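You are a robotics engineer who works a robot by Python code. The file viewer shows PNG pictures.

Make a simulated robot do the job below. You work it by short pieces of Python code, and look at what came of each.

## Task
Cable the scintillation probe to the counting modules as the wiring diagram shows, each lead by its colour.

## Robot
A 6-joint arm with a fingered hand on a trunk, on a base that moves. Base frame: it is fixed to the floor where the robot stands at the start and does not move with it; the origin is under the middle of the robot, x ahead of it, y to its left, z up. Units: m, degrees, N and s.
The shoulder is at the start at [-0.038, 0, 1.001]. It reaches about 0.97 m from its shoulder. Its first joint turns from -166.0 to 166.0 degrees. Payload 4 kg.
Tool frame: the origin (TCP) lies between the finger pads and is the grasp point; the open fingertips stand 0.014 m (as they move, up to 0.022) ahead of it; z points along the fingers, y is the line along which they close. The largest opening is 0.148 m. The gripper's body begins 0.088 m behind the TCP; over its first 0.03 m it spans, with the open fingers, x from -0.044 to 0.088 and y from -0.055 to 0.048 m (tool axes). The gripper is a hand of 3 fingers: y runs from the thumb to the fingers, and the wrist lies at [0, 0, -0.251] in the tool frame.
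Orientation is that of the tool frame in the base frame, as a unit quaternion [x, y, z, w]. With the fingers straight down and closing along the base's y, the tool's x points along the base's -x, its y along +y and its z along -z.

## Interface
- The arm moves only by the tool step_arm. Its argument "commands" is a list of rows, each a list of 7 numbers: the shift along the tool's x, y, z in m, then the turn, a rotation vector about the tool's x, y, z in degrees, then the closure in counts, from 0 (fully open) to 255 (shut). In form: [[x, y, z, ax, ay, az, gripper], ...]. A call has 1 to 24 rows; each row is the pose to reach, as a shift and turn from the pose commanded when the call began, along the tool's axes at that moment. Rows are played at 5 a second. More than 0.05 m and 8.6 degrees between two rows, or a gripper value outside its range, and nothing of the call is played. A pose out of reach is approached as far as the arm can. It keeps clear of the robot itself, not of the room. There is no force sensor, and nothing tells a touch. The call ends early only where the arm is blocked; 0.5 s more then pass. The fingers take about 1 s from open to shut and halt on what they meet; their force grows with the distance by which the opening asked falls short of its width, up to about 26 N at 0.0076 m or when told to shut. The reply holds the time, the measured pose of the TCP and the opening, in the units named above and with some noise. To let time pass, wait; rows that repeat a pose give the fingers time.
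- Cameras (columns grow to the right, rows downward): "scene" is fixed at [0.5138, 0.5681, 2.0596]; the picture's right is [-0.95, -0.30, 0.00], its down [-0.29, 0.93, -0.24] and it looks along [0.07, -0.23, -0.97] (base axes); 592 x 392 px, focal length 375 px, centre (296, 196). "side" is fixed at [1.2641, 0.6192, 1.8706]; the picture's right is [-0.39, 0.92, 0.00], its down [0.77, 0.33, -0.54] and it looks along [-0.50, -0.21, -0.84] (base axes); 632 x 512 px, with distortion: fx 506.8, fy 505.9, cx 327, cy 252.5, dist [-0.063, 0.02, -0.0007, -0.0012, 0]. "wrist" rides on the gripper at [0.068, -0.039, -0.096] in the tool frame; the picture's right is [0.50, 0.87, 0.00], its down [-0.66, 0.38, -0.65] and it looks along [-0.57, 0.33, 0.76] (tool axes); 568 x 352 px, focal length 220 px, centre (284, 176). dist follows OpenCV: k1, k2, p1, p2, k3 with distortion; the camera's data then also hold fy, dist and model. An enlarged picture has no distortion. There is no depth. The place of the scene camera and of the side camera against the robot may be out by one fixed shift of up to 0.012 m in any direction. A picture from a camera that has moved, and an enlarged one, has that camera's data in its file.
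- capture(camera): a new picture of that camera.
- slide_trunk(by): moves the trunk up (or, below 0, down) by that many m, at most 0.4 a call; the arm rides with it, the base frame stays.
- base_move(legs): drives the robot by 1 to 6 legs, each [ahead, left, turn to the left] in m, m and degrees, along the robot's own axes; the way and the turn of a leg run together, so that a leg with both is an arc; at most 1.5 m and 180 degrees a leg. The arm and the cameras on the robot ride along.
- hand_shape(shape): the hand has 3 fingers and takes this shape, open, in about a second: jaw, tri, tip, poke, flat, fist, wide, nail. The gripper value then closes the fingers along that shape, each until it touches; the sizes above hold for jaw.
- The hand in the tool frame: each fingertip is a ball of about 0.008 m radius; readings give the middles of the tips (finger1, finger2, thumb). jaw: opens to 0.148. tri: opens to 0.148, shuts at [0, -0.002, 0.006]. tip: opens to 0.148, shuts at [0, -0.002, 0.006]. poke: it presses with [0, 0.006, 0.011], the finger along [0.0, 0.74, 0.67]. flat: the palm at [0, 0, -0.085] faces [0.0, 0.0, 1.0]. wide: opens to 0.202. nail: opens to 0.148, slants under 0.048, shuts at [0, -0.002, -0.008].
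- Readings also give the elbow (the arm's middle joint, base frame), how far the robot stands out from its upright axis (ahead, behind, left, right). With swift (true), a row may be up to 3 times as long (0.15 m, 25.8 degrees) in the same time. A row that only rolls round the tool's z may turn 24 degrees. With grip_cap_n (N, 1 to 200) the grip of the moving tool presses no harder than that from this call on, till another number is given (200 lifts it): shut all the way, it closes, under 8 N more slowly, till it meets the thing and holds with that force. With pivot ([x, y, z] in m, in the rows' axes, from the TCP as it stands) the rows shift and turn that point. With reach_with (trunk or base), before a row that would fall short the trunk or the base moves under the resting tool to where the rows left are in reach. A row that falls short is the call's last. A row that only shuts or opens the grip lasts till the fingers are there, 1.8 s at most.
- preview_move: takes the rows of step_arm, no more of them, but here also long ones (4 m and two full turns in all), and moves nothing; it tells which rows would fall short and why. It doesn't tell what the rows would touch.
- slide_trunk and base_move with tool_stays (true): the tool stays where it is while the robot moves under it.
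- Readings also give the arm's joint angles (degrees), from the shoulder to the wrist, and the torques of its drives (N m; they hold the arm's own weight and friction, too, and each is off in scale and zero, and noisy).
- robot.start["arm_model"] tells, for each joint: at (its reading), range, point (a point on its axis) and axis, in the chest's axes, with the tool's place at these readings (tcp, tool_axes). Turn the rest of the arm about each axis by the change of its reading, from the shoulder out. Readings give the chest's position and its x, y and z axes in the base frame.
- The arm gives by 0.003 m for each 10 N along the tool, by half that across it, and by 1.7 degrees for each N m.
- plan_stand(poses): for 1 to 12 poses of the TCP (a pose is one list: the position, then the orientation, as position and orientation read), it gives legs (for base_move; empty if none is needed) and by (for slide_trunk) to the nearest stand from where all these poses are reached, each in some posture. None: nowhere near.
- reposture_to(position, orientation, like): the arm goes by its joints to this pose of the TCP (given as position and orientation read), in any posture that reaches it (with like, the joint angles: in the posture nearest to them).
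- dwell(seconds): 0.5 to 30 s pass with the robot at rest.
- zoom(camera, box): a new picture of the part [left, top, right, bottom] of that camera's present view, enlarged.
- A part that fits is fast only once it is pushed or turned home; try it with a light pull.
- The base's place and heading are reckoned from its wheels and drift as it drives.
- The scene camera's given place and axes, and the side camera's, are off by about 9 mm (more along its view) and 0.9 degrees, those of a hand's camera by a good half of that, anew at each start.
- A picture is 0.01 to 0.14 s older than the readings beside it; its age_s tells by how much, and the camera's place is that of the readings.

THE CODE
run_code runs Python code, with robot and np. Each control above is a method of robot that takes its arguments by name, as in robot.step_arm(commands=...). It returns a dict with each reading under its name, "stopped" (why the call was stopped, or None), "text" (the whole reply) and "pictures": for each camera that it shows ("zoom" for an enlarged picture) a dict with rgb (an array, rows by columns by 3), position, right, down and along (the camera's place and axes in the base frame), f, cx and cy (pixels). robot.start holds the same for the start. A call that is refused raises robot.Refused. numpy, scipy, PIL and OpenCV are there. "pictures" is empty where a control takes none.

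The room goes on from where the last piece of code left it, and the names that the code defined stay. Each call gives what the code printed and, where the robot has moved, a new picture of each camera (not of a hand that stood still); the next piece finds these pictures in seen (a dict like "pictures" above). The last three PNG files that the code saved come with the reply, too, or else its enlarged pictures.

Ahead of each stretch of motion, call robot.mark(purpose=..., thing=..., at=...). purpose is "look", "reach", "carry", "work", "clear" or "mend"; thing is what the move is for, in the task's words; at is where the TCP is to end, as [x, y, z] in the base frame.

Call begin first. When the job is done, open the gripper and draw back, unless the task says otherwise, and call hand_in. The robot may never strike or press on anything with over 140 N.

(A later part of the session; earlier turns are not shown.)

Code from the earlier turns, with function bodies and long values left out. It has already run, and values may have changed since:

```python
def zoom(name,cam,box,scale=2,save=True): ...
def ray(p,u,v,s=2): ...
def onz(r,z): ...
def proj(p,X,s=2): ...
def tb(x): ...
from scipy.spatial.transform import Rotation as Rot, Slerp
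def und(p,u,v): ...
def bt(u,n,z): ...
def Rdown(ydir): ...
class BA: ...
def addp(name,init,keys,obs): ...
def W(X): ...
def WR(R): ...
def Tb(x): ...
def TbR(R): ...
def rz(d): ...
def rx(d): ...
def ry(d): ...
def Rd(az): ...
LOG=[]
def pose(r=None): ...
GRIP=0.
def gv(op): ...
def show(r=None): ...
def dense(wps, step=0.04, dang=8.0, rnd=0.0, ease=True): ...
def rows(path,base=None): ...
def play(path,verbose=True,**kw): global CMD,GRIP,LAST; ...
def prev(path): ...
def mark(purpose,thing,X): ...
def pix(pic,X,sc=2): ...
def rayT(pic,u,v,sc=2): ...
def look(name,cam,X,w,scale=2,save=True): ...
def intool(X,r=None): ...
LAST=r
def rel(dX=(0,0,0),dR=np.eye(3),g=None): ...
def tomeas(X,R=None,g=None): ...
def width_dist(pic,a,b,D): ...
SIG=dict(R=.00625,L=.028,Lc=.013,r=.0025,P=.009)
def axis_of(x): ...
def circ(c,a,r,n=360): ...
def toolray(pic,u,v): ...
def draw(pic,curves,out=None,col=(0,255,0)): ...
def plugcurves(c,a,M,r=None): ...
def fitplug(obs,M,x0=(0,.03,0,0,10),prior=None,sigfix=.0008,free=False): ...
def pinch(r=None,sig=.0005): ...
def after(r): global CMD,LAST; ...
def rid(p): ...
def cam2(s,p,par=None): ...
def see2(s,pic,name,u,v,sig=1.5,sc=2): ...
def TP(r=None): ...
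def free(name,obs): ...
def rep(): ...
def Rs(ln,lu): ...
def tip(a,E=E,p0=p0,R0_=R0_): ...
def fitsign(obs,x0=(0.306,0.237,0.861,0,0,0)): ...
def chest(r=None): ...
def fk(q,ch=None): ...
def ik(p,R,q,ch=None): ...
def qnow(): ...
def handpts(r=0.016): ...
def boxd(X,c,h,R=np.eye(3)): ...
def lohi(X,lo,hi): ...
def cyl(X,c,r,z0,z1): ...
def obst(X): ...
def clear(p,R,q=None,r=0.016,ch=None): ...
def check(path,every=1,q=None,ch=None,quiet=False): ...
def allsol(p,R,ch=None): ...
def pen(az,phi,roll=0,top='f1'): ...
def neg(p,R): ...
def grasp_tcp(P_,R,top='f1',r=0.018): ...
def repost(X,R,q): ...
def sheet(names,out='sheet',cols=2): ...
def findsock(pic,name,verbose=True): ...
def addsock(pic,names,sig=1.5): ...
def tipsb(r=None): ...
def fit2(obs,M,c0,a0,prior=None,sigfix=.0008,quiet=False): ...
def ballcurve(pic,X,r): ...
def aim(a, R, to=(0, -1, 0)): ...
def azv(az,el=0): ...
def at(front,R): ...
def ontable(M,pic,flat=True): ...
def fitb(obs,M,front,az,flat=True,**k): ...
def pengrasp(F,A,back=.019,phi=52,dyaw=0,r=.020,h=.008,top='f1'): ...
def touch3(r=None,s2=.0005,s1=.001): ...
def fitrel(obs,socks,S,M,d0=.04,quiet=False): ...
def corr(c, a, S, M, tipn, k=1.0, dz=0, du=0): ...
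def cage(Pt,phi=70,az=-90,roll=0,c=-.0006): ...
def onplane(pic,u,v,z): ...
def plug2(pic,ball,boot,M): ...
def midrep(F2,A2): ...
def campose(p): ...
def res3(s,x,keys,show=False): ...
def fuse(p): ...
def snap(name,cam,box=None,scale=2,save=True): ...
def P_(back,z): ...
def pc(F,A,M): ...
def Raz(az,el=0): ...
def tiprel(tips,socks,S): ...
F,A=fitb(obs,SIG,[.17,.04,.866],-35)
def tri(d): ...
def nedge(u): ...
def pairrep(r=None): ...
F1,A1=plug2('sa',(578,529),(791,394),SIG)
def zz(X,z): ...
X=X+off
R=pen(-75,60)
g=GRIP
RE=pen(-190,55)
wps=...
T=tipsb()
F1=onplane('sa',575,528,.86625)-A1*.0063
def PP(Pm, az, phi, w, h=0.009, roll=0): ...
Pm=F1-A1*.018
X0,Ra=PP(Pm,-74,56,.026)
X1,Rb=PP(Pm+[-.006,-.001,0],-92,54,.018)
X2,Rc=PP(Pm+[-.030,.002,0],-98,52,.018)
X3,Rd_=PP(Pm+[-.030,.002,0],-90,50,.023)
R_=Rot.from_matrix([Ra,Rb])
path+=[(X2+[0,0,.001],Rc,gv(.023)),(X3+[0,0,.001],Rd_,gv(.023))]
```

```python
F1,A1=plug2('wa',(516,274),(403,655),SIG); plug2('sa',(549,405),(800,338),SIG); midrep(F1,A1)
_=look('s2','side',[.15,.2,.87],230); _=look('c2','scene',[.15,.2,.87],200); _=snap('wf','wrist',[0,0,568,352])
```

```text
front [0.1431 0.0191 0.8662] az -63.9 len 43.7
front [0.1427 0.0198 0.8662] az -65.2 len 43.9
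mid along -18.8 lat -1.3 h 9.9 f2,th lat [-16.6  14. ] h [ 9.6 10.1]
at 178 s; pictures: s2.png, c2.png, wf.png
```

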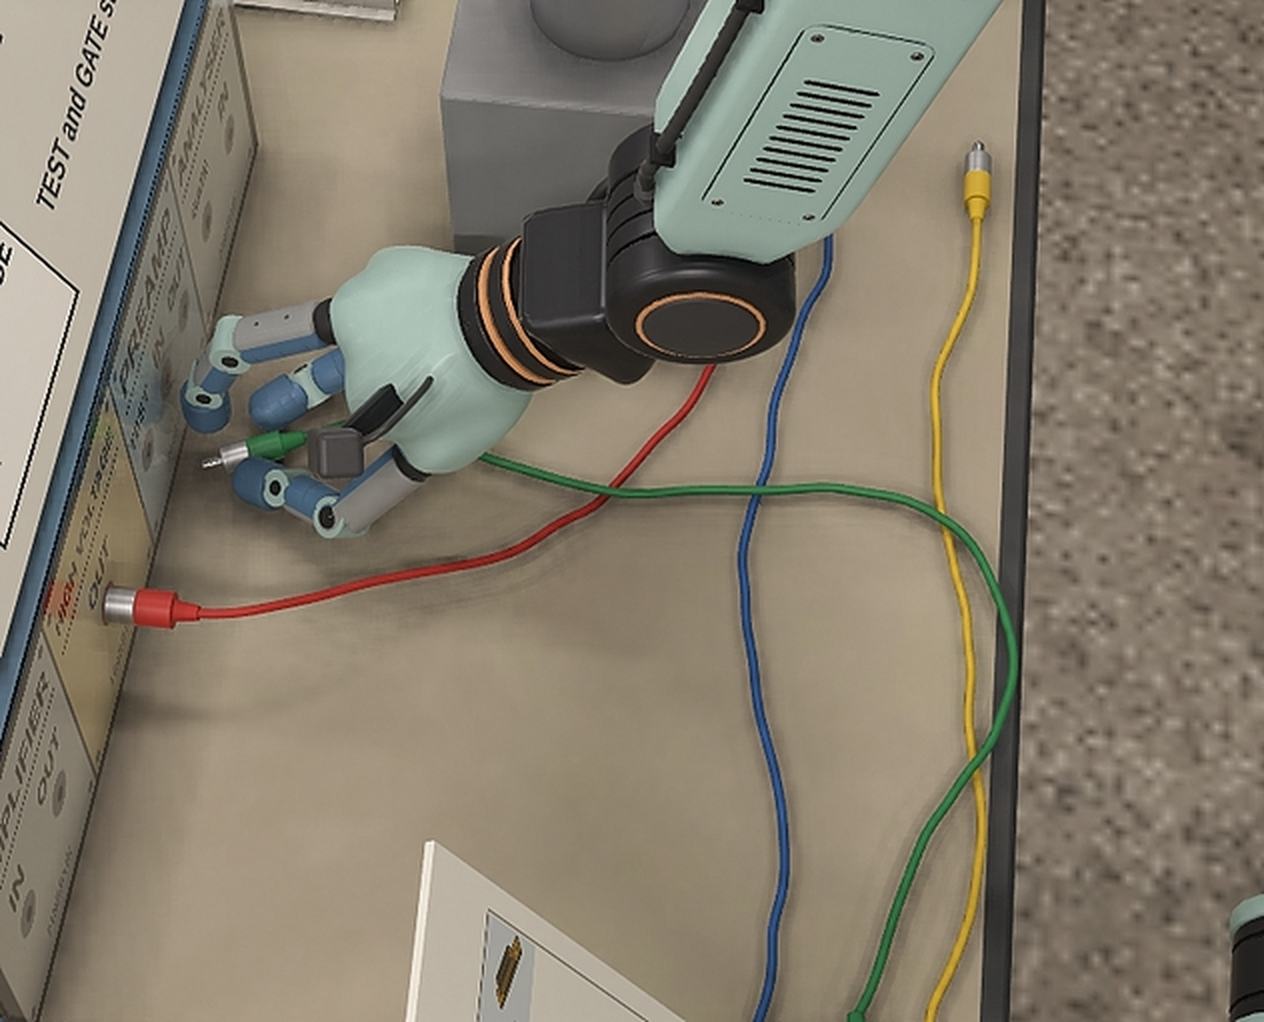

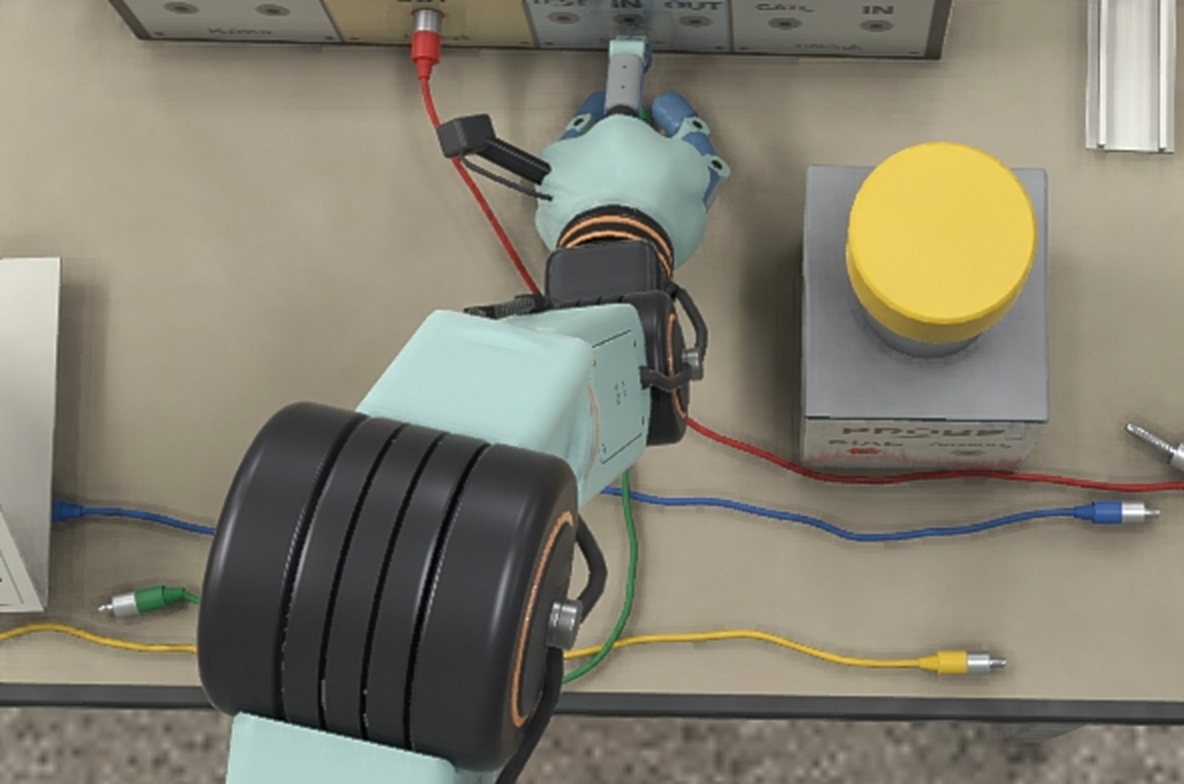

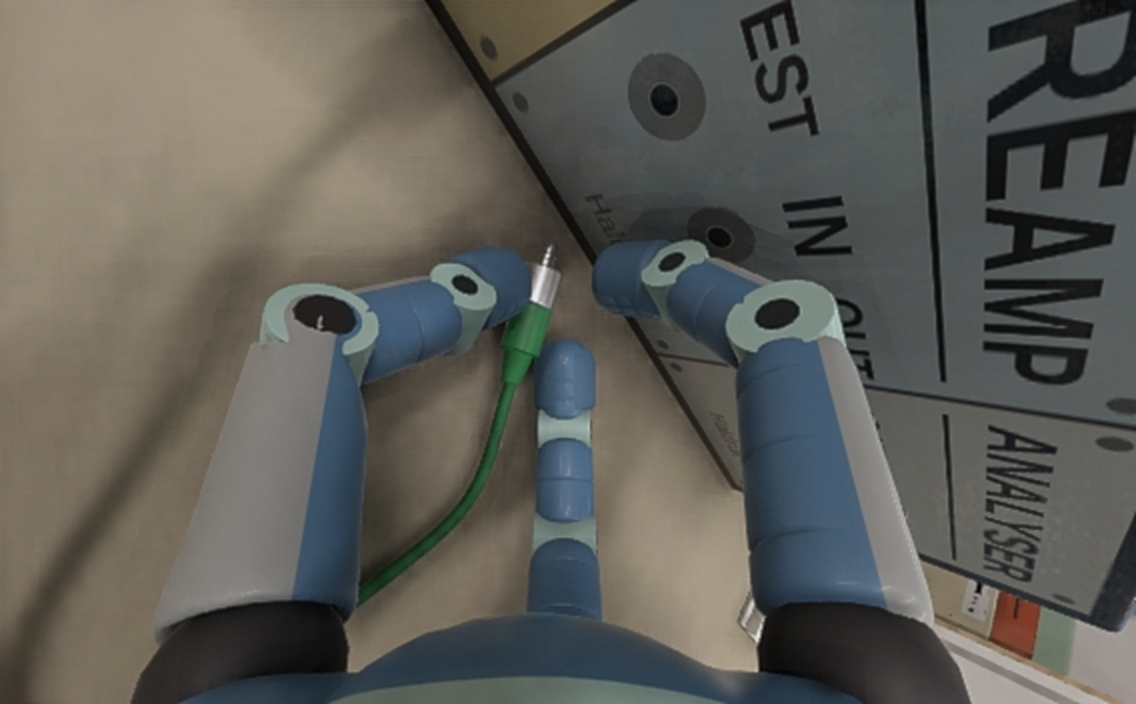

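```python
Pm=F1-A1*.0175+np.array([-.002,0,0])
X0,Ra=PP(Pm,-72,50,.023,h=.0095); X1,_=PP(Pm,-72,50,.0175,h=.0088)
mark('mend','green lead',X1+[0,0,.008])
path=dense([(X0,Ra,gv(.023))],.04,7,ease=False)+[(X1+[0,0,.0005],Ra,gv(.0178)),(X1+[0,0,-.002],Ra,gv(.0178)),(X1+[0,0,-.0035],Ra,gv(.0178))]
q=check(path,2)
play(path,grip_cap_n=6,verbose=False); pairrep()
play([rel(g=gv(.008)),rel([0,0,.002],g=gv(.008)),rel([0,0,.004],g=gv(.008)),rel([0,0,.007],g=gv(.008)),rel([0,.001,.012],g=gv(.008))]); pairrep()
_=snap('wa','wrist',[184,76,384,200]); _=look('sa','side',Pm,90)
```

```text
0 [0.134 0.034 0.882] [ 15.  45. 111. -29. -34.  73.] dq 11 
2 [0.134 0.034 0.882] [ 19.  47. 107. -53. -36.  83.] dq 12 
4 [0.134 0.034 0.878] [ 19.  47. 107. -52. -36.  83.] dq 0 
5 [0.134 0.034 0.876] [ 19.  47. 107. -52. -36.  83.] dq 0 
rows 6 max dq 12 {'table': (-3, 'f150', 5), 'bin': (8, 'f30', 0), 'diag': (56, 'f30', 0), 'probe': (-2, 'wrist', 5), 'sign': (239, 'cam', 0)}
h [22.1  9.4  8.3] pair dist 23.7 r [10.4 13.2 13.5] z [2.6 2.8 3.9] w 0.0205
t 181.4 stopped None TCP [0.135  0.0344 0.8879] z [ 0.2381 -0.7279 -0.6431] yaz -141.6 w 0.0157
  cmd-meas mm [-1.444   1.0265  0.4892] deg [-0.036   0.0446 -0.0667]
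  tips [[0.0061, 0.0028, 0.0022], [-0.0098, 0.0075, 0.0042], [0.0001, -0.0146, 0.0054]] q [19.1, 46.0, 0.0, 107.4, -53.4, -36.0, 84.0] tau [0.47, -24.65, -0.29, -3.83, 0.37, -0.54, 0.12]
h [31.6 21.6 18.9] pair dist 24.2 r [ 6.7 12.3 14.6] z [2.2 4.2 5.4] w 0.0157
at 183 s; pictures: scene, wrist, side, wa.png, sa.png
```

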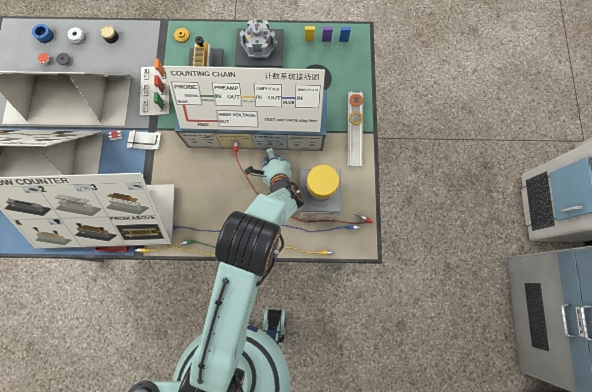

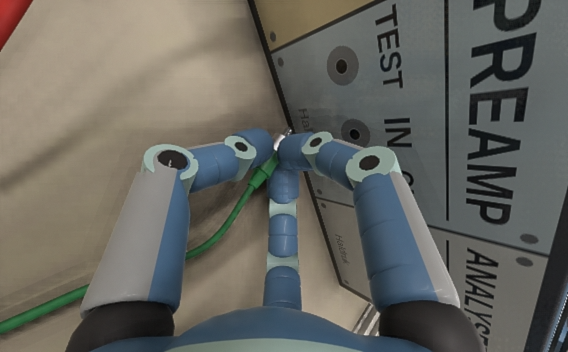

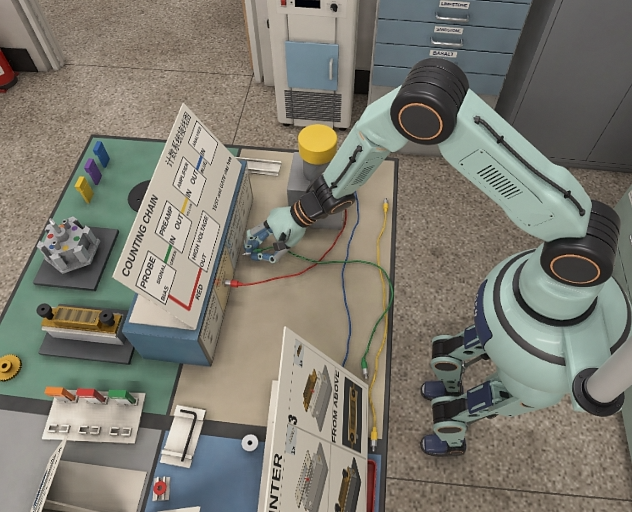

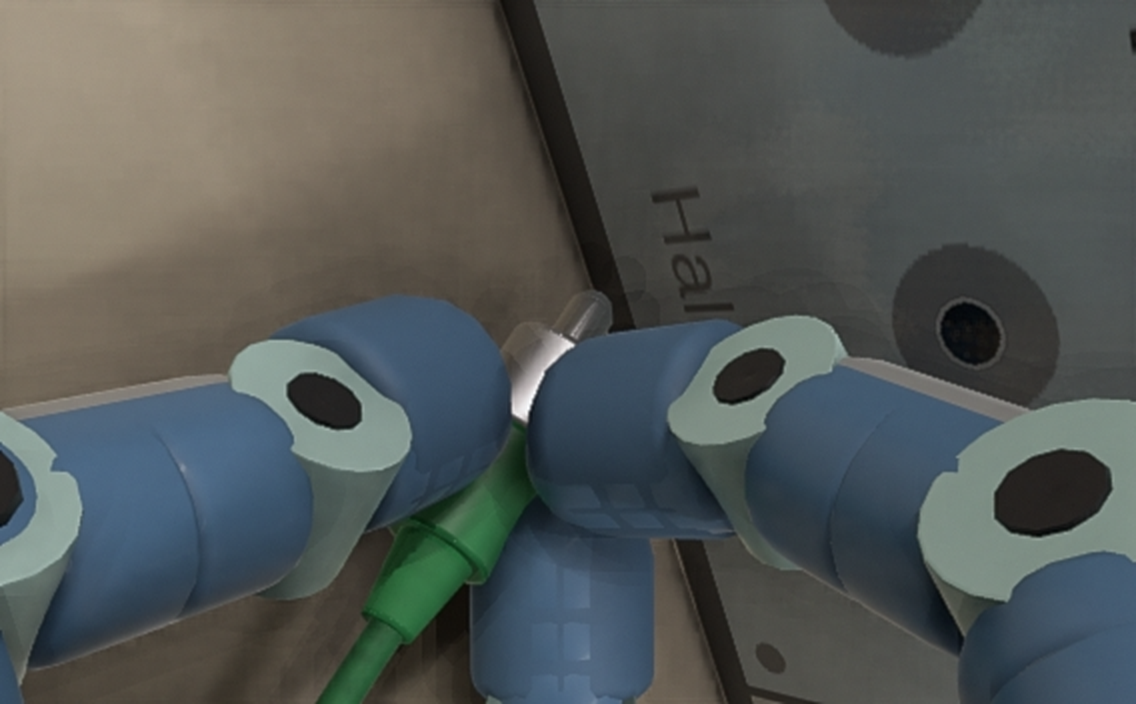

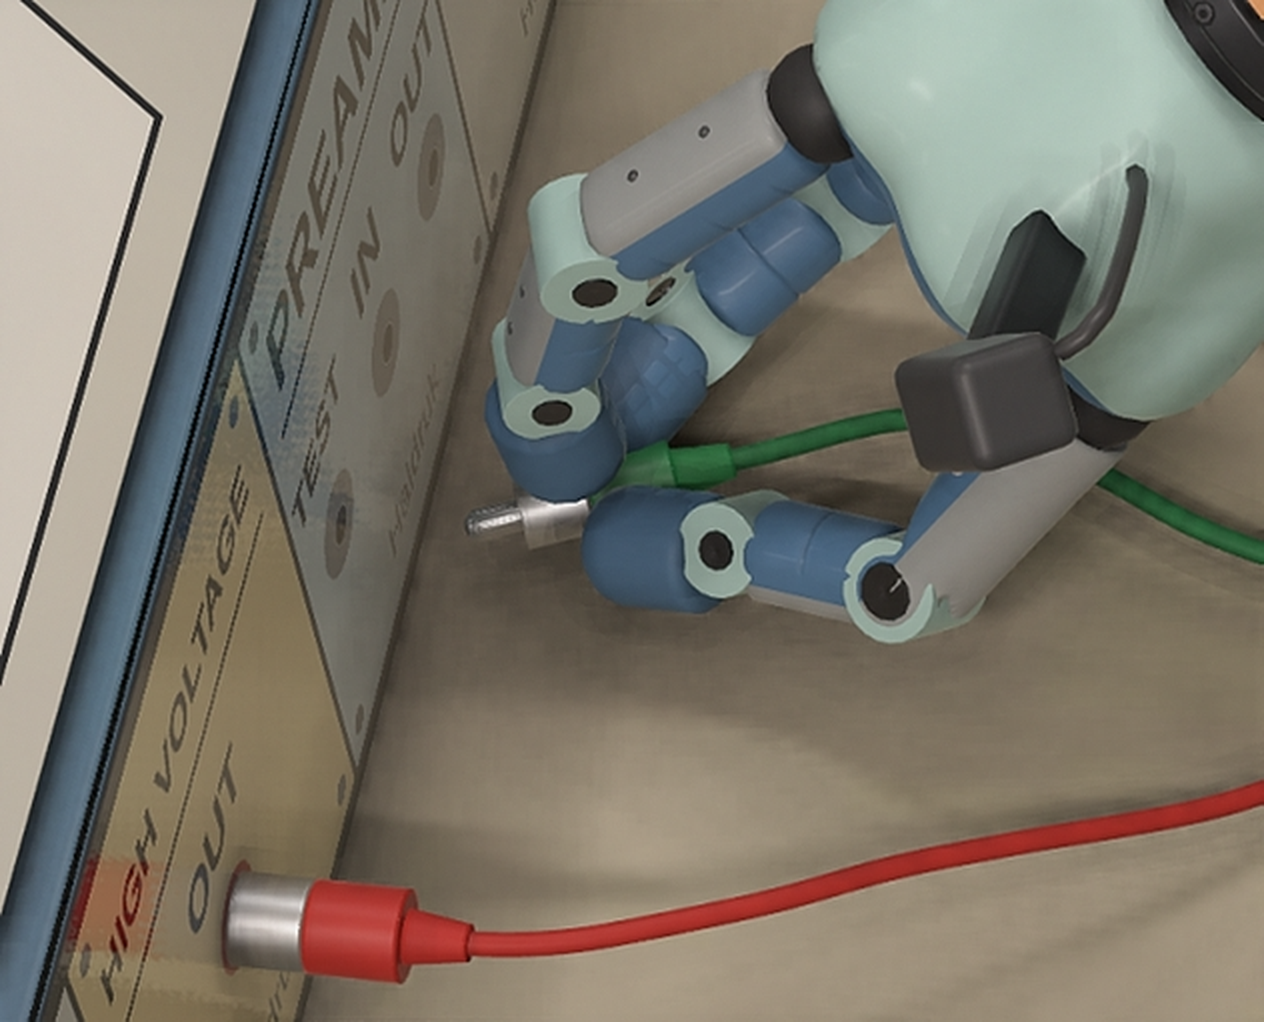

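```python
b_,e_=tri({'wa':(589,312),'sa':(480,522)}),tri({'wa':(388,632),'sa':(733,459)}); print(b_,e_)
if b_[0][2]>.869 or e_[0][2]>.870:
    g=GRIP; RE=pen(-184,50)
    wps=[([.142,.10,.896],pen(-80,46),g),([.135,.225,.897],pen(-102,34),g),([.06,.325,.897],pen(-140,22),g),([-.05,.345,.897],pen(-172,36),g),([-.148,.356,.893],RE,g),([-.152,.357,.8825],RE,g)]
    mark('carry','green lead',wps[-1][0])
    play(dense(wps,.04,8,rnd=1.0)); pairrep()
    _=snap('wa','wrist',[164,66,404,215]); _=look('sa','side',[-.15,.358,.87],100); _=look('ca','scene',[-.15,.358,.87],90)
```

```text
(array([0.1448, 0.0132, 0.8764]), [np.float64(0.3), np.float64(0.3)]) (array([0.1271, 0.0531, 0.877 ]), [np.float64(0.2), np.float64(0.2)])
t 186.5 stopped None TCP [-0.1516  0.3572  0.879 ] z [-0.7599  0.0551 -0.6477] yaz 106.5 w 0.0088
  cmd-meas mm [-0.3785 -0.2362  3.5   ] deg [-0.1475  0.3818 -0.0008]
  tips [[0.0103, 0.0062, 0.0052], [-0.0098, 0.0059, 0.0058], [-0.0002, -0.0116, 0.0055]] q [30.0, 42.0, 0.0, 126.8, 69.7, -44.6, 53.3] tau [-0.23, -20.62, -0.47, -2.18, -0.03, -0.59, 0.13]
h [24.8 11.1 10.9] pair dist 20.0 r [12.  11.4 11.6] z [5.2 5.8 5.5] w 0.0088
at 187 s; pictures: scene, wrist, side, wa.png, sa.png, ca.png
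```

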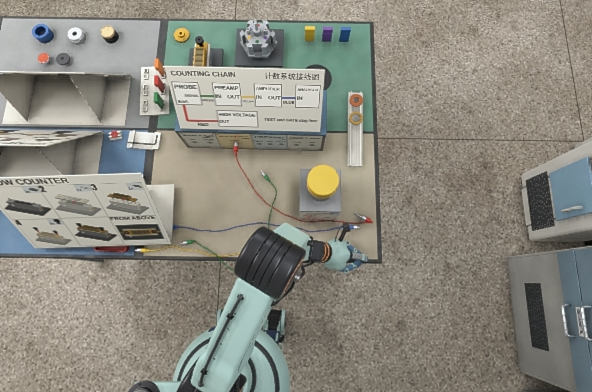

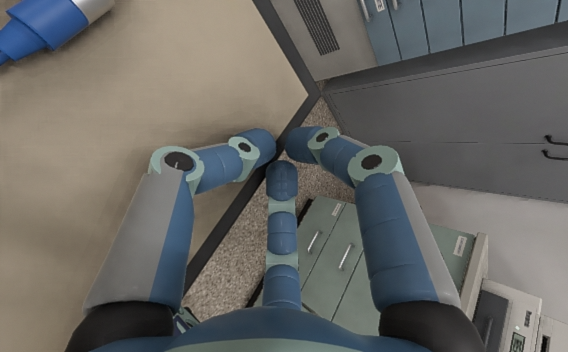

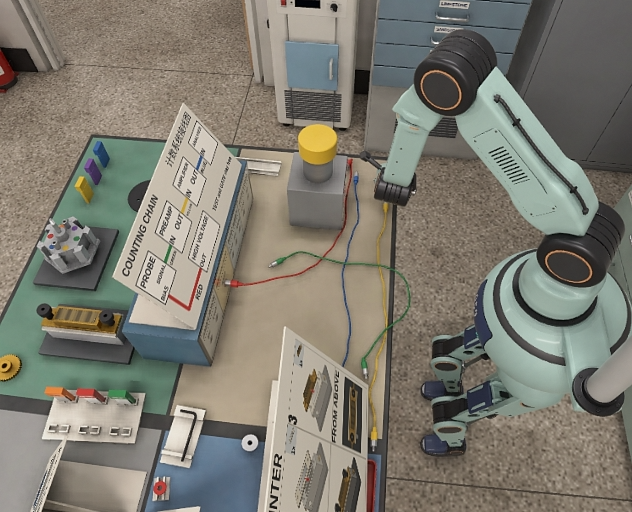

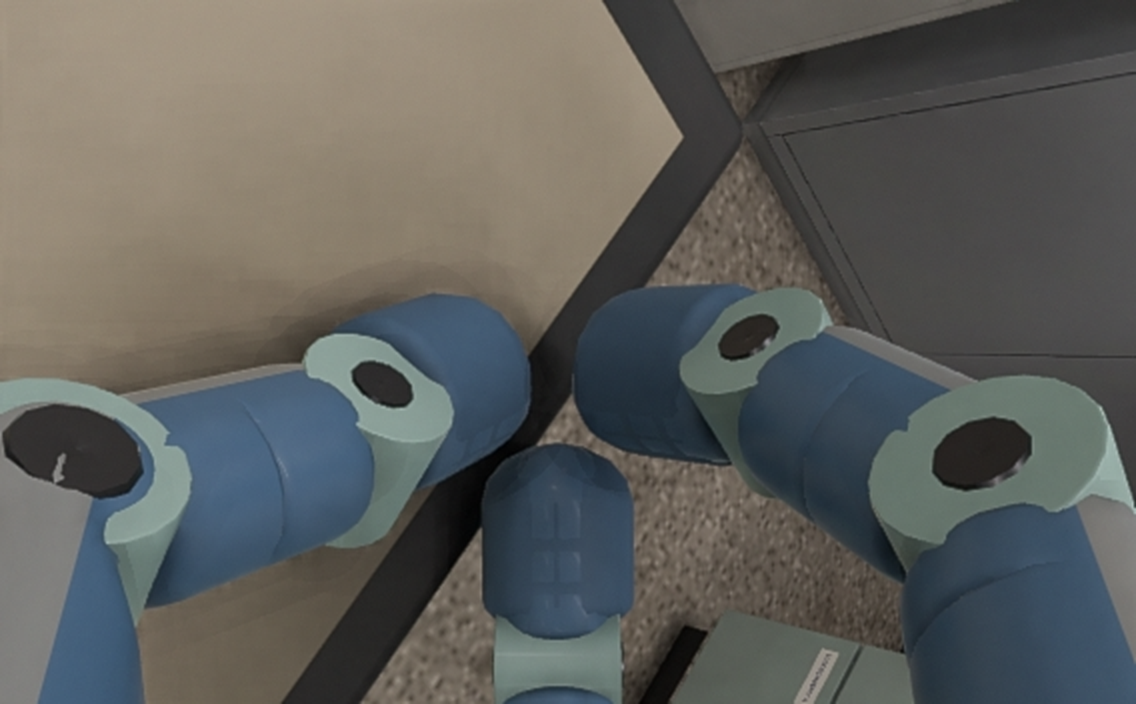

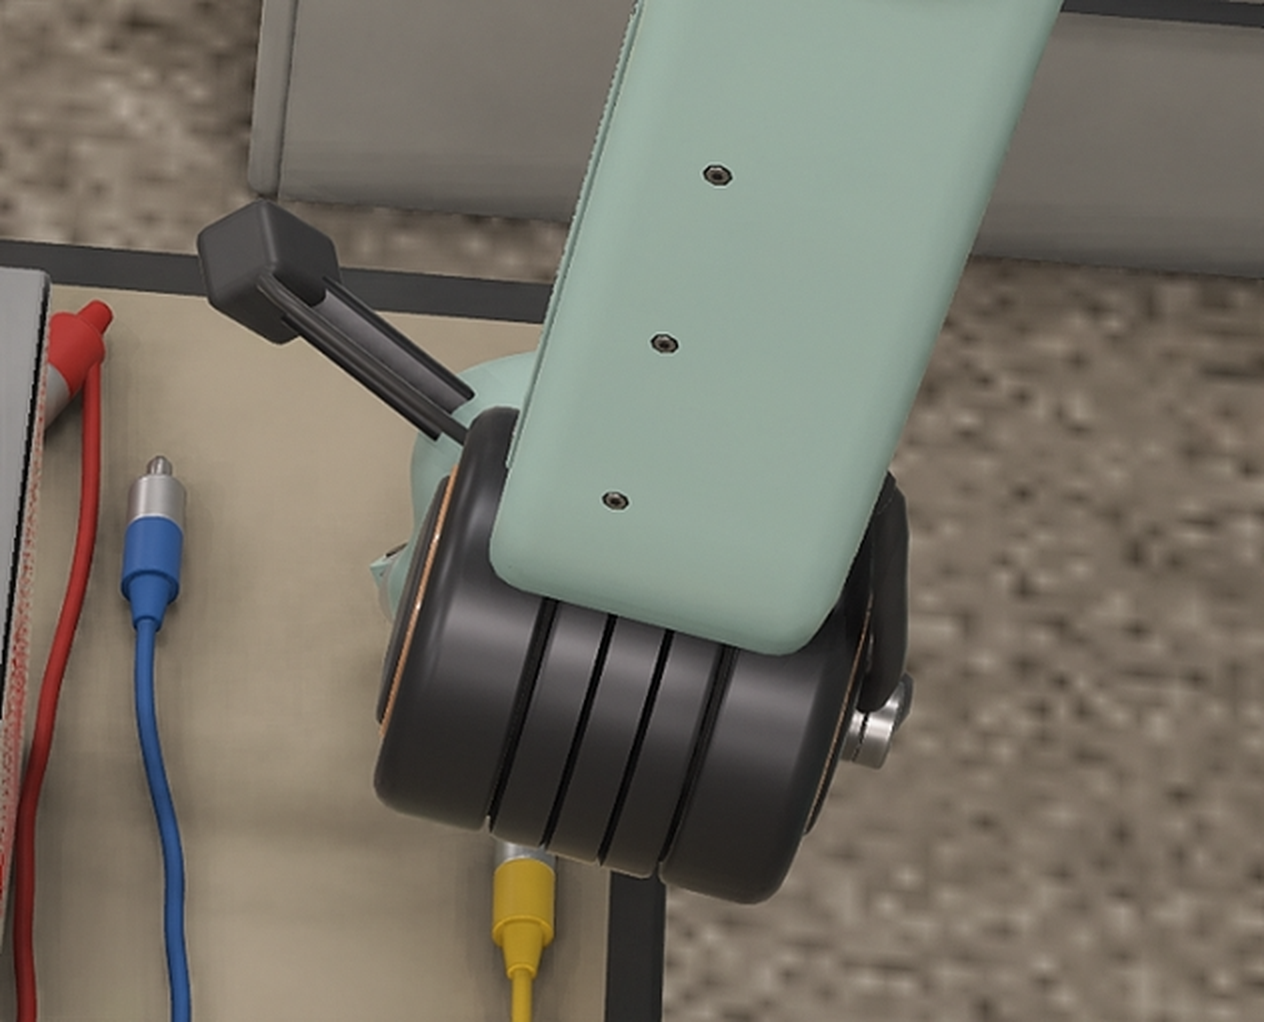

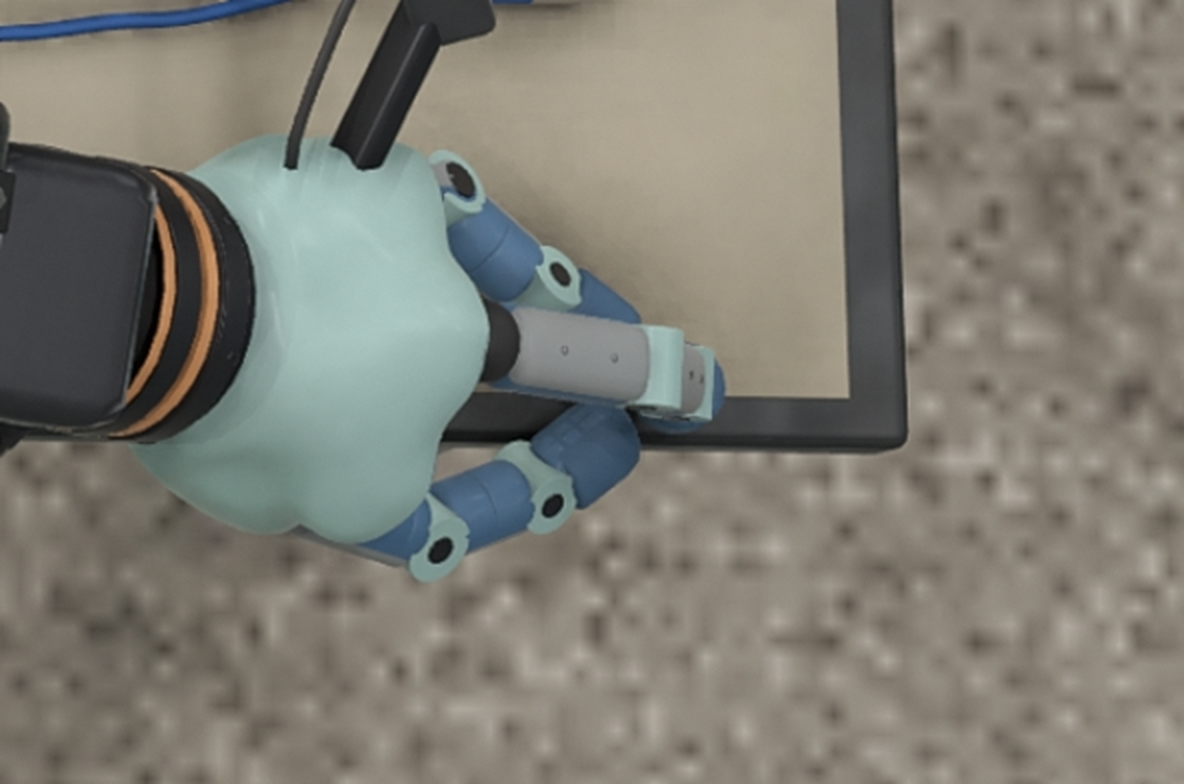

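```python
_=look('ca','scene',[.16,.12,.866],80); _=look('sa','side',[.16,.12,.866],100); _=look('s2','side',[.2,.28,.87],230)
```

```text
at 187 s; pictures: ca.png, sa.png, s2.png
```

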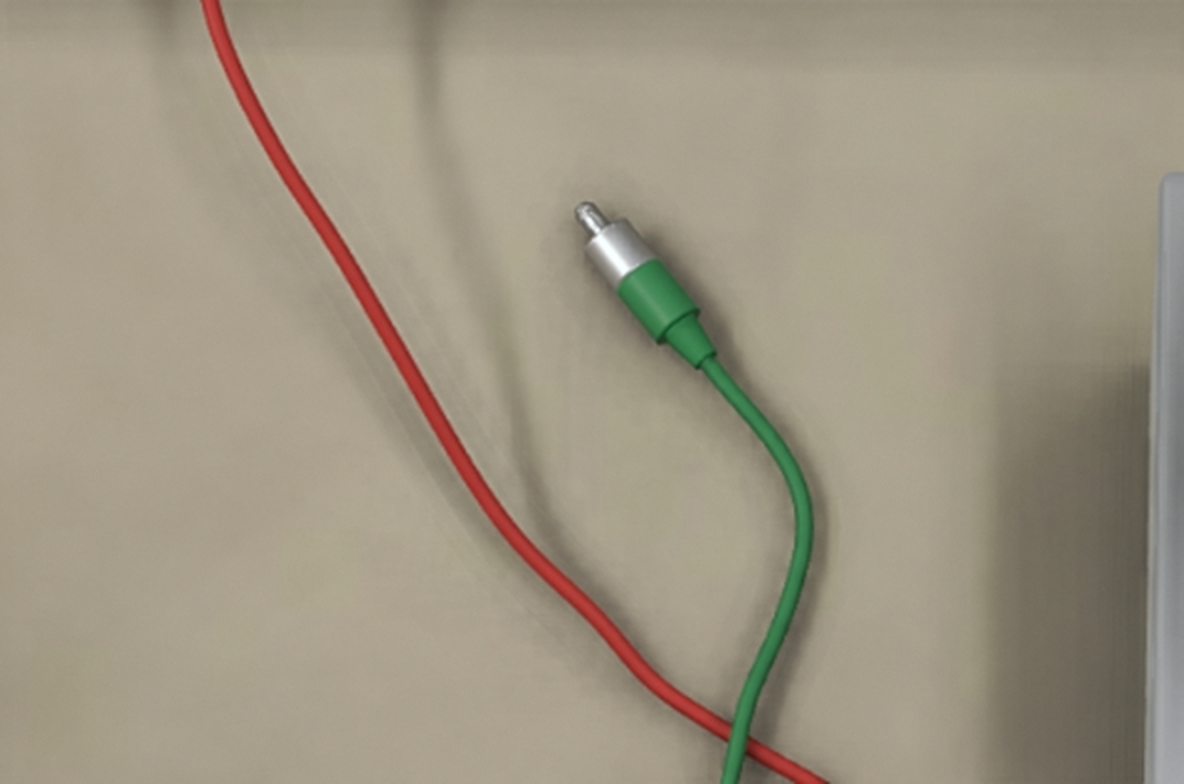

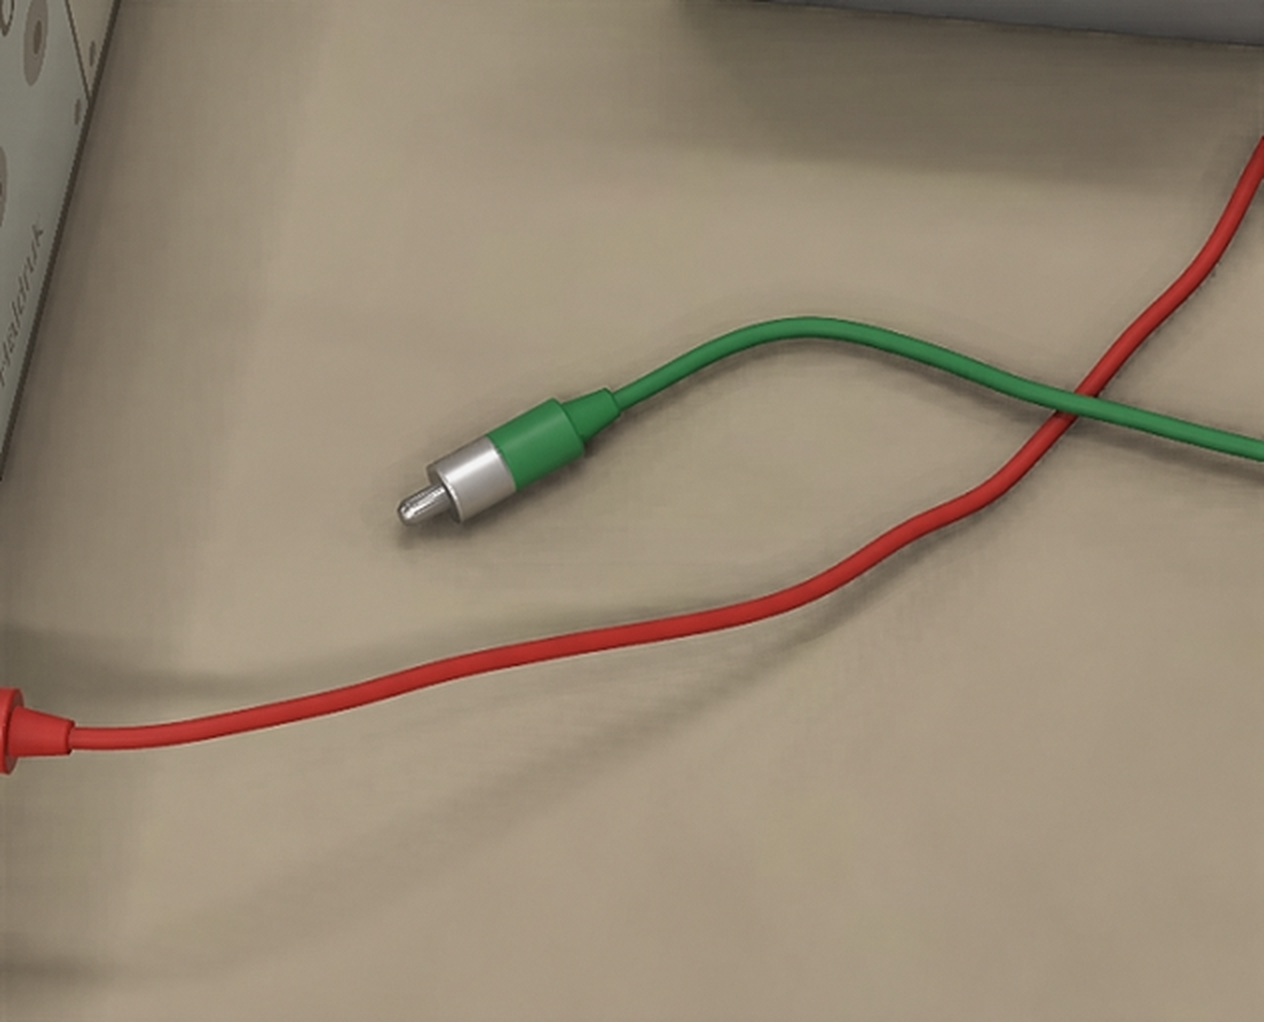

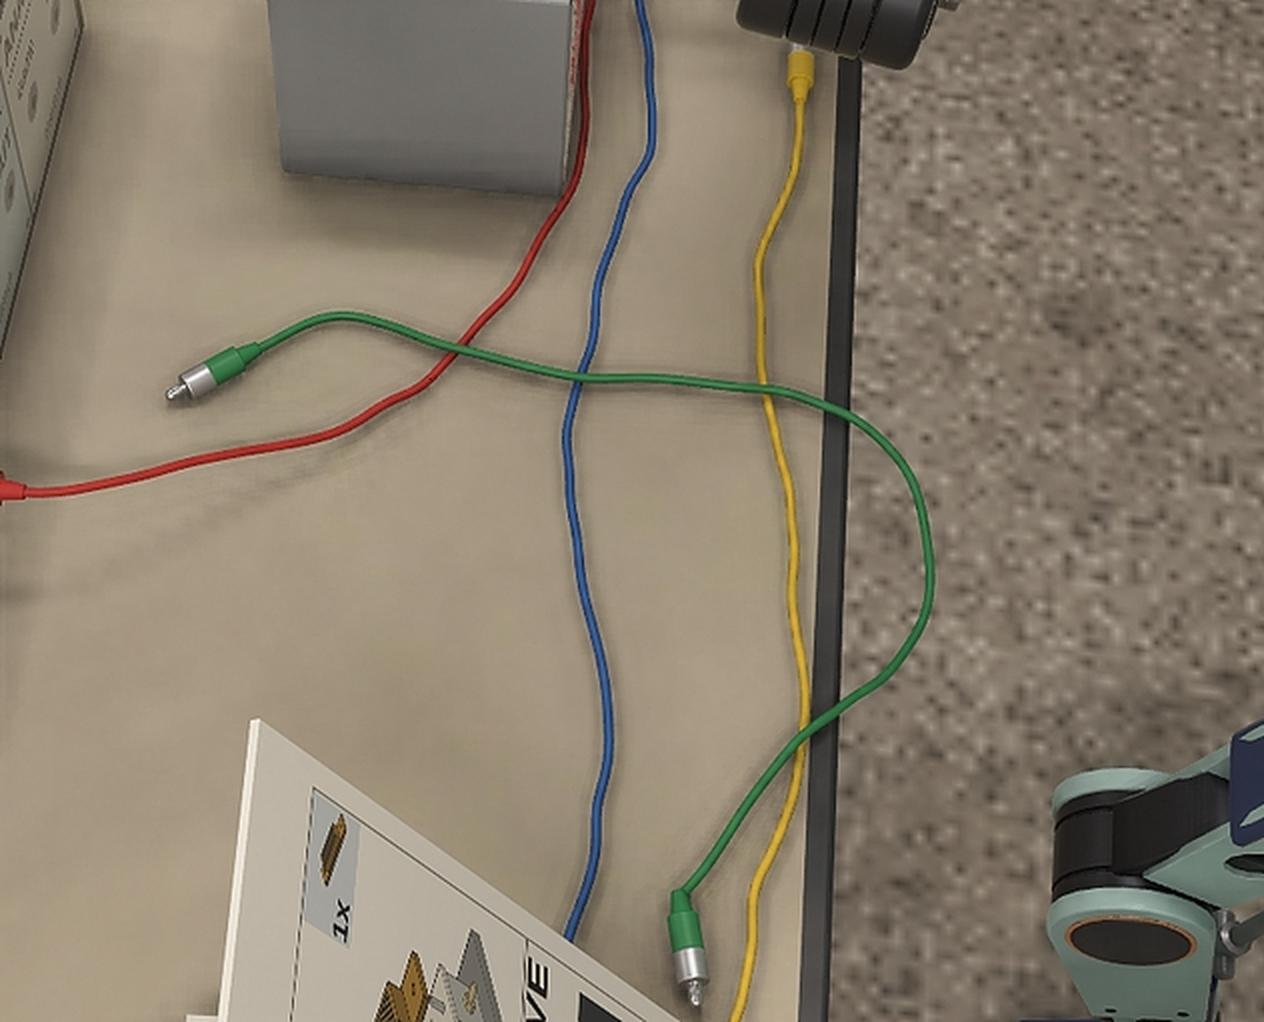

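```python
Fa,Aa=plug2('ca',(587,213),(707,359),SIG); Fb,Ab=plug2('sa',(411,512),(614,402),SIG)
for r in LOG[2:12]: print(r['clock'],r['fingertips'],r['grip_width'],TP(r)[0].round(4))
import glob,os
print(sorted(glob.glob('*.png'),key=os.path.getmtime)[:60])
```

```text
front [0.1602 0.0834 0.8662] az -49.7 len 43.6
front [0.1607 0.0835 0.8662] az -49.9 len 44.1
8.4 [[0.0184, 0.0111, 0.0064], [-0.018, 0.0116, 0.0054], [-0.0003, -0.0209, 0.0048]] 0.0283 [-0.2194 -0.3527  0.8767]
9.5 [[0.007, 0.0005, 0.0019], [-0.007, 0.0023, 0.0017], [0.0002, -0.0076, 0.0018]] 0.0132 [-0.2197 -0.3518  0.8761]
11.2 [[0.013, 0.0074, 0.0067], [-0.0131, 0.0065, 0.0053], [0.0003, -0.0149, 0.007]] 0.0117 [-0.2197 -0.3512  0.9047]
12.8 [[0.0176, 0.0099, 0.0067], [-0.0173, 0.0102, 0.0059], [0.0, -0.0195, 0.0062]] 0.0239 [-0.2196 -0.3551  0.8769]
16.9 [[0.0131, 0.0056, 0.0052], [-0.0119, 0.0056, 0.0061], [0.0001, -0.0145, 0.006]] 0.0134 [-0.2188 -0.3541  0.8773]
25.9 [[0.0125, 0.0051, 0.0049], [-0.0121, 0.0042, 0.0052], [-0.0002, -0.0088, 0.0042]] 0.0112 [-0.2183 -0.3494  0.9288]
30.3 [[0.0126, 0.0038, 0.0053], [-0.0121, 0.0042, 0.0052], [-0.0002, -0.0088, 0.0042]] 0.012 [-0.1637  0.28    1.0694]
59.4 [[0.0126, 0.0038, 0.0053], [-0.0112, 0.0034, 0.0055], [-0.0006, -0.0082, 0.0038]] 0.0108 [-0.1523  0.2803  1.0688]
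61.5 [[0.0126, 0.0038, 0.0053], [-0.0112, 0.0034, 0.0055], [0.0001, -0.0078, 0.003]] 0.0116 [0.0027 0.3276 0.9544]
63.0 [[0.0126, 0.0038, 0.0053], [-0.0109, 0.0023, 0.0045], [0.0001, -0.0078, 0.003]] 0.0118 [0.0035 0.2944 0.904 ]
['s_mod1.png', 's_mod2.png', 's_probe.png', 'd_mod.png', 'd_probe.png', 'd_far.png', 's_sign.png', 's_red.png', 'd_sign.png', 'scene0.png', 'side0.png', 'wrist0.png', 'w_gap.png', 's_hand.png', 's_other.png', 'w_redB.png', 'd_redB.png', 's_redB.png', 'w_a.png', 's_probe2.png', 'd_top.png', 'd_h1.png', 's_h1.png', 'w_h1.png', 'd_h1b.png', 's_h1b.png', 'w_h1z.png', 'd_h2.png', 's_h2.png', 'w_h2.png', 'w_h2b.png', 'd_h3.png', 'w_h3.png', 'w_h4.png', 'd_h5.png', 'w_h5.png', 's_h5.png', 'w_h5f.png', 'w_h6.png', 'd_h7.png', 'w_h7.png', 's_A.png', 'd_A.png', 'd_h8.png', 's_h8.png', 'w_h8.png', 'd_h8_o.png', 'w_h8_o.png', 's_h8_o.png', 'w_h9.png', 's_lead.png', 's_A2.png', 'd_A2.png', 'w_h10.png', 'w_h11.png', 'd_h11.png', 's_A3.png', 'w_h11b.png', 'd_h11b.png', 'w_h12.png']
at 187 s; pictures: none, as the robot has not moved
```

```python
from PIL import Image
for k in ['w_h5','w_h8','d_h8']:
    Image.open(k+'.png').save('old_'+k+'.png')
```

```text
at 187 s; pictures: old_w_h5.png, old_w_h8.png, old_d_h8.png
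```

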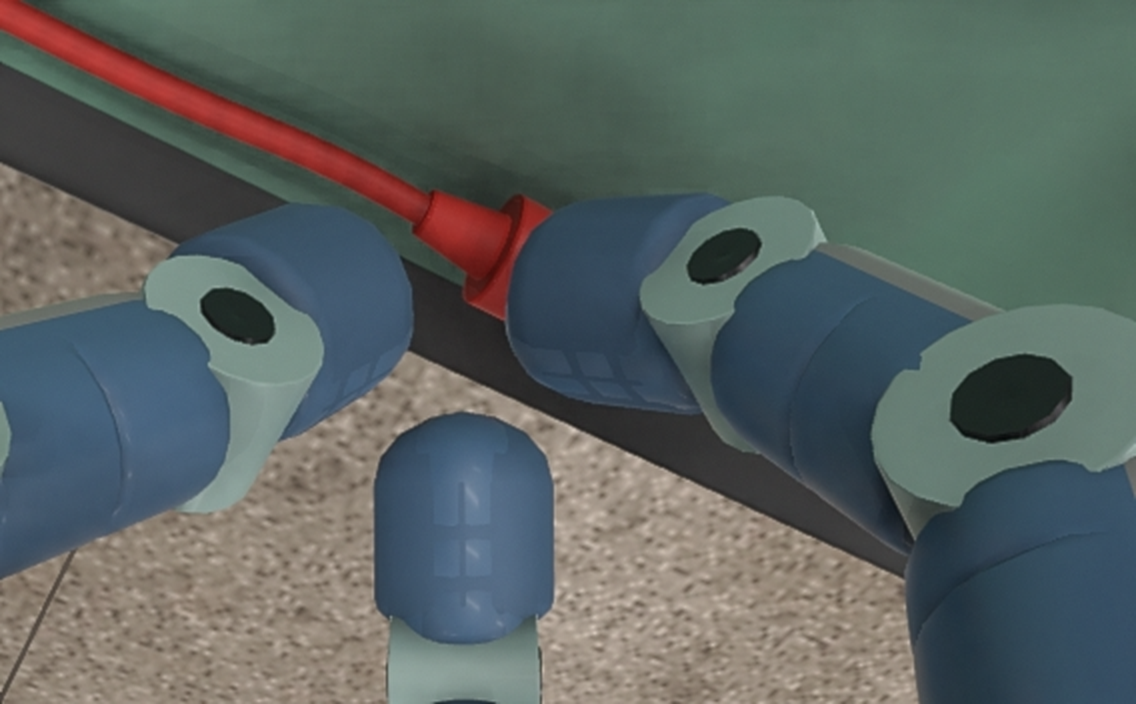

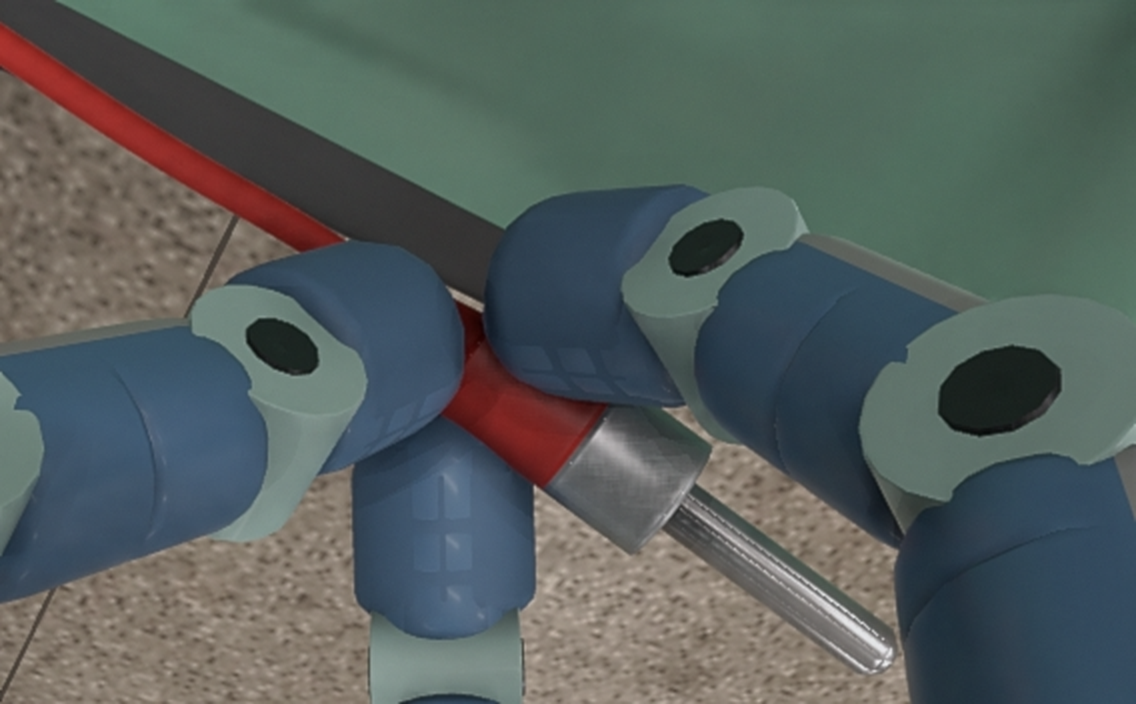

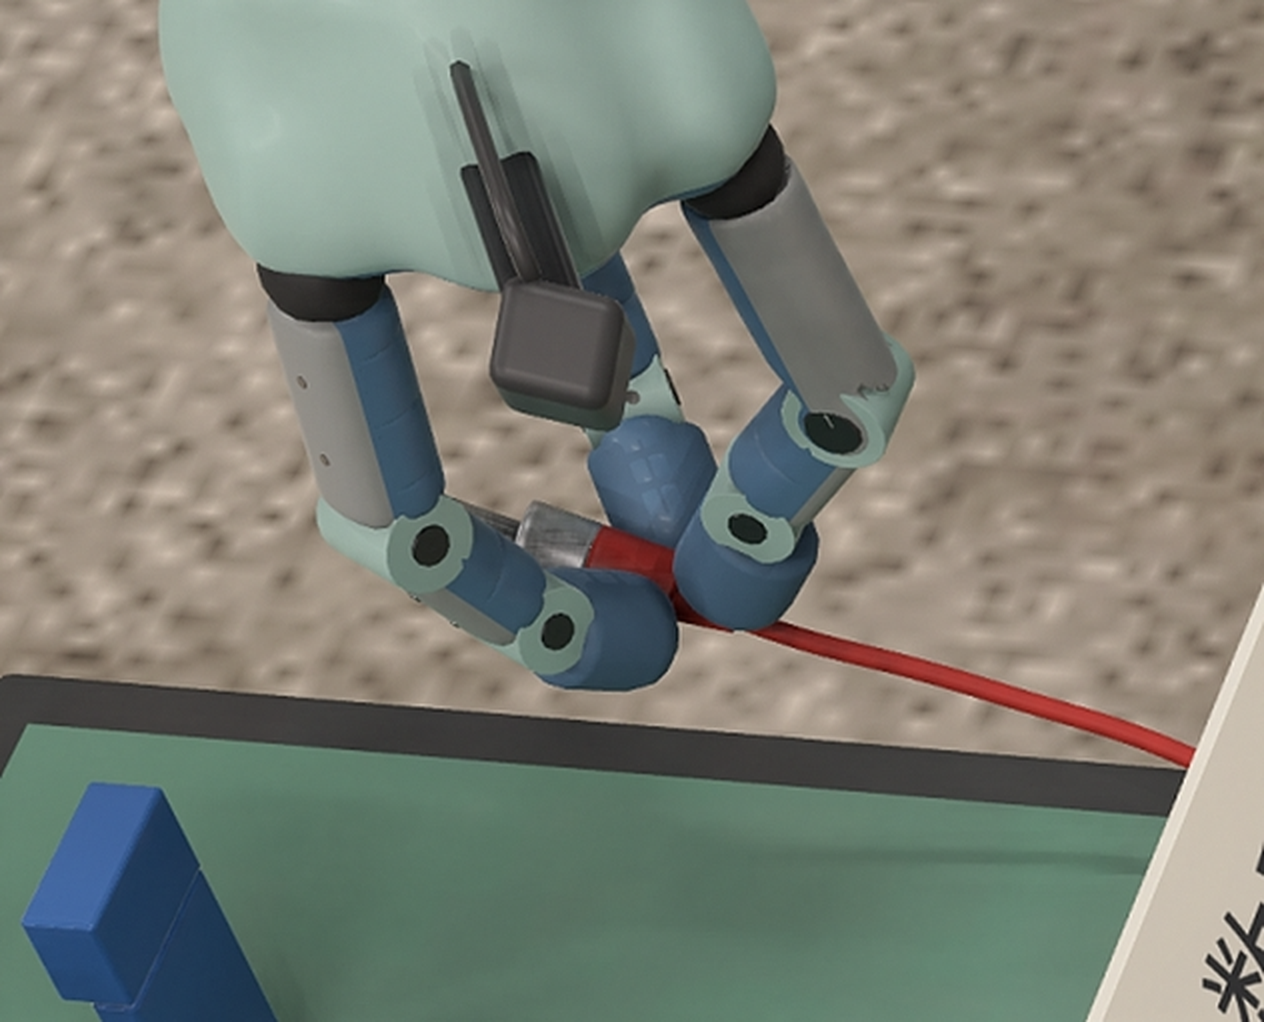

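```python
F1=(Fa+Fb)/2; A1=azv(-49.8)
wps=[([-.14,.357,.915],pen(-182,42),gv(.02)),([-.03,.35,.945],pen(-165,20),gv(.05)),([.12,.30,.955],pen(-115,8),gv(.09)),([.162,.14,.95],pen(-80,0),gv(.12))]
path=dense(wps,.045,8,rnd=1.2); q=check(path,3)
```

```text
0 [-0.146  0.357  0.898] [ 31.  37. 128.  72. -40.  49.] dq 5 
3 [-0.066  0.352  0.935] [ 32.  21. 135.  96. -18.  11.] dq 17 
4 [-0.036  0.349  0.942] [ 31.  18. 136. 115. -14. -13.] dq 24 BAD
6 [0.013 0.336 0.948] [ 27.  15. 137. 143. -13. -50.] dq 15 
8 [0.058 0.321 0.951] [ 23.  14. 136. 162. -14. -79.] dq 14 BAD
9 [0.08  0.313 0.952] [ 20.  14. 136. 170. -15. -92.] dq 13 BAD
10 [0.102 0.304 0.954] [  18.   14.  135.  177.  -17. -103.] dq 11 BAD
11 [0.119 0.286 0.954] [  16.   15.  131.  180.  -21. -111.] dq 8 BAD
12 [0.131 0.258 0.954] [  14.   18.  125.  181.  -25. -118.] dq 6 BAD
13 [0.14  0.224 0.953] [  12.   22.  118.  181.  -30. -124.] dq 7 BAD
14 [0.149 0.189 0.952] [  10.   26.  110.  181.  -36. -129.] dq 8 BAD
15 [0.158 0.155 0.95 ] [   9.   31.  101.  181.  -42. -135.] dq 9 BAD
16 [0.162 0.14  0.95 ] [   8.   33.   97.  181.  -44. -138.] dq 4 BAD
rows 17 max dq 24 {'table': (19, 'f150', 0), 'bin': (47, 'f30', 16), 'diag': (60, 'f30', 16), 'probe': (21, 'f30', 9), 'sign': (200, 'cam', 15)}
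at 187 s; pictures: none, as the robot has not moved
```

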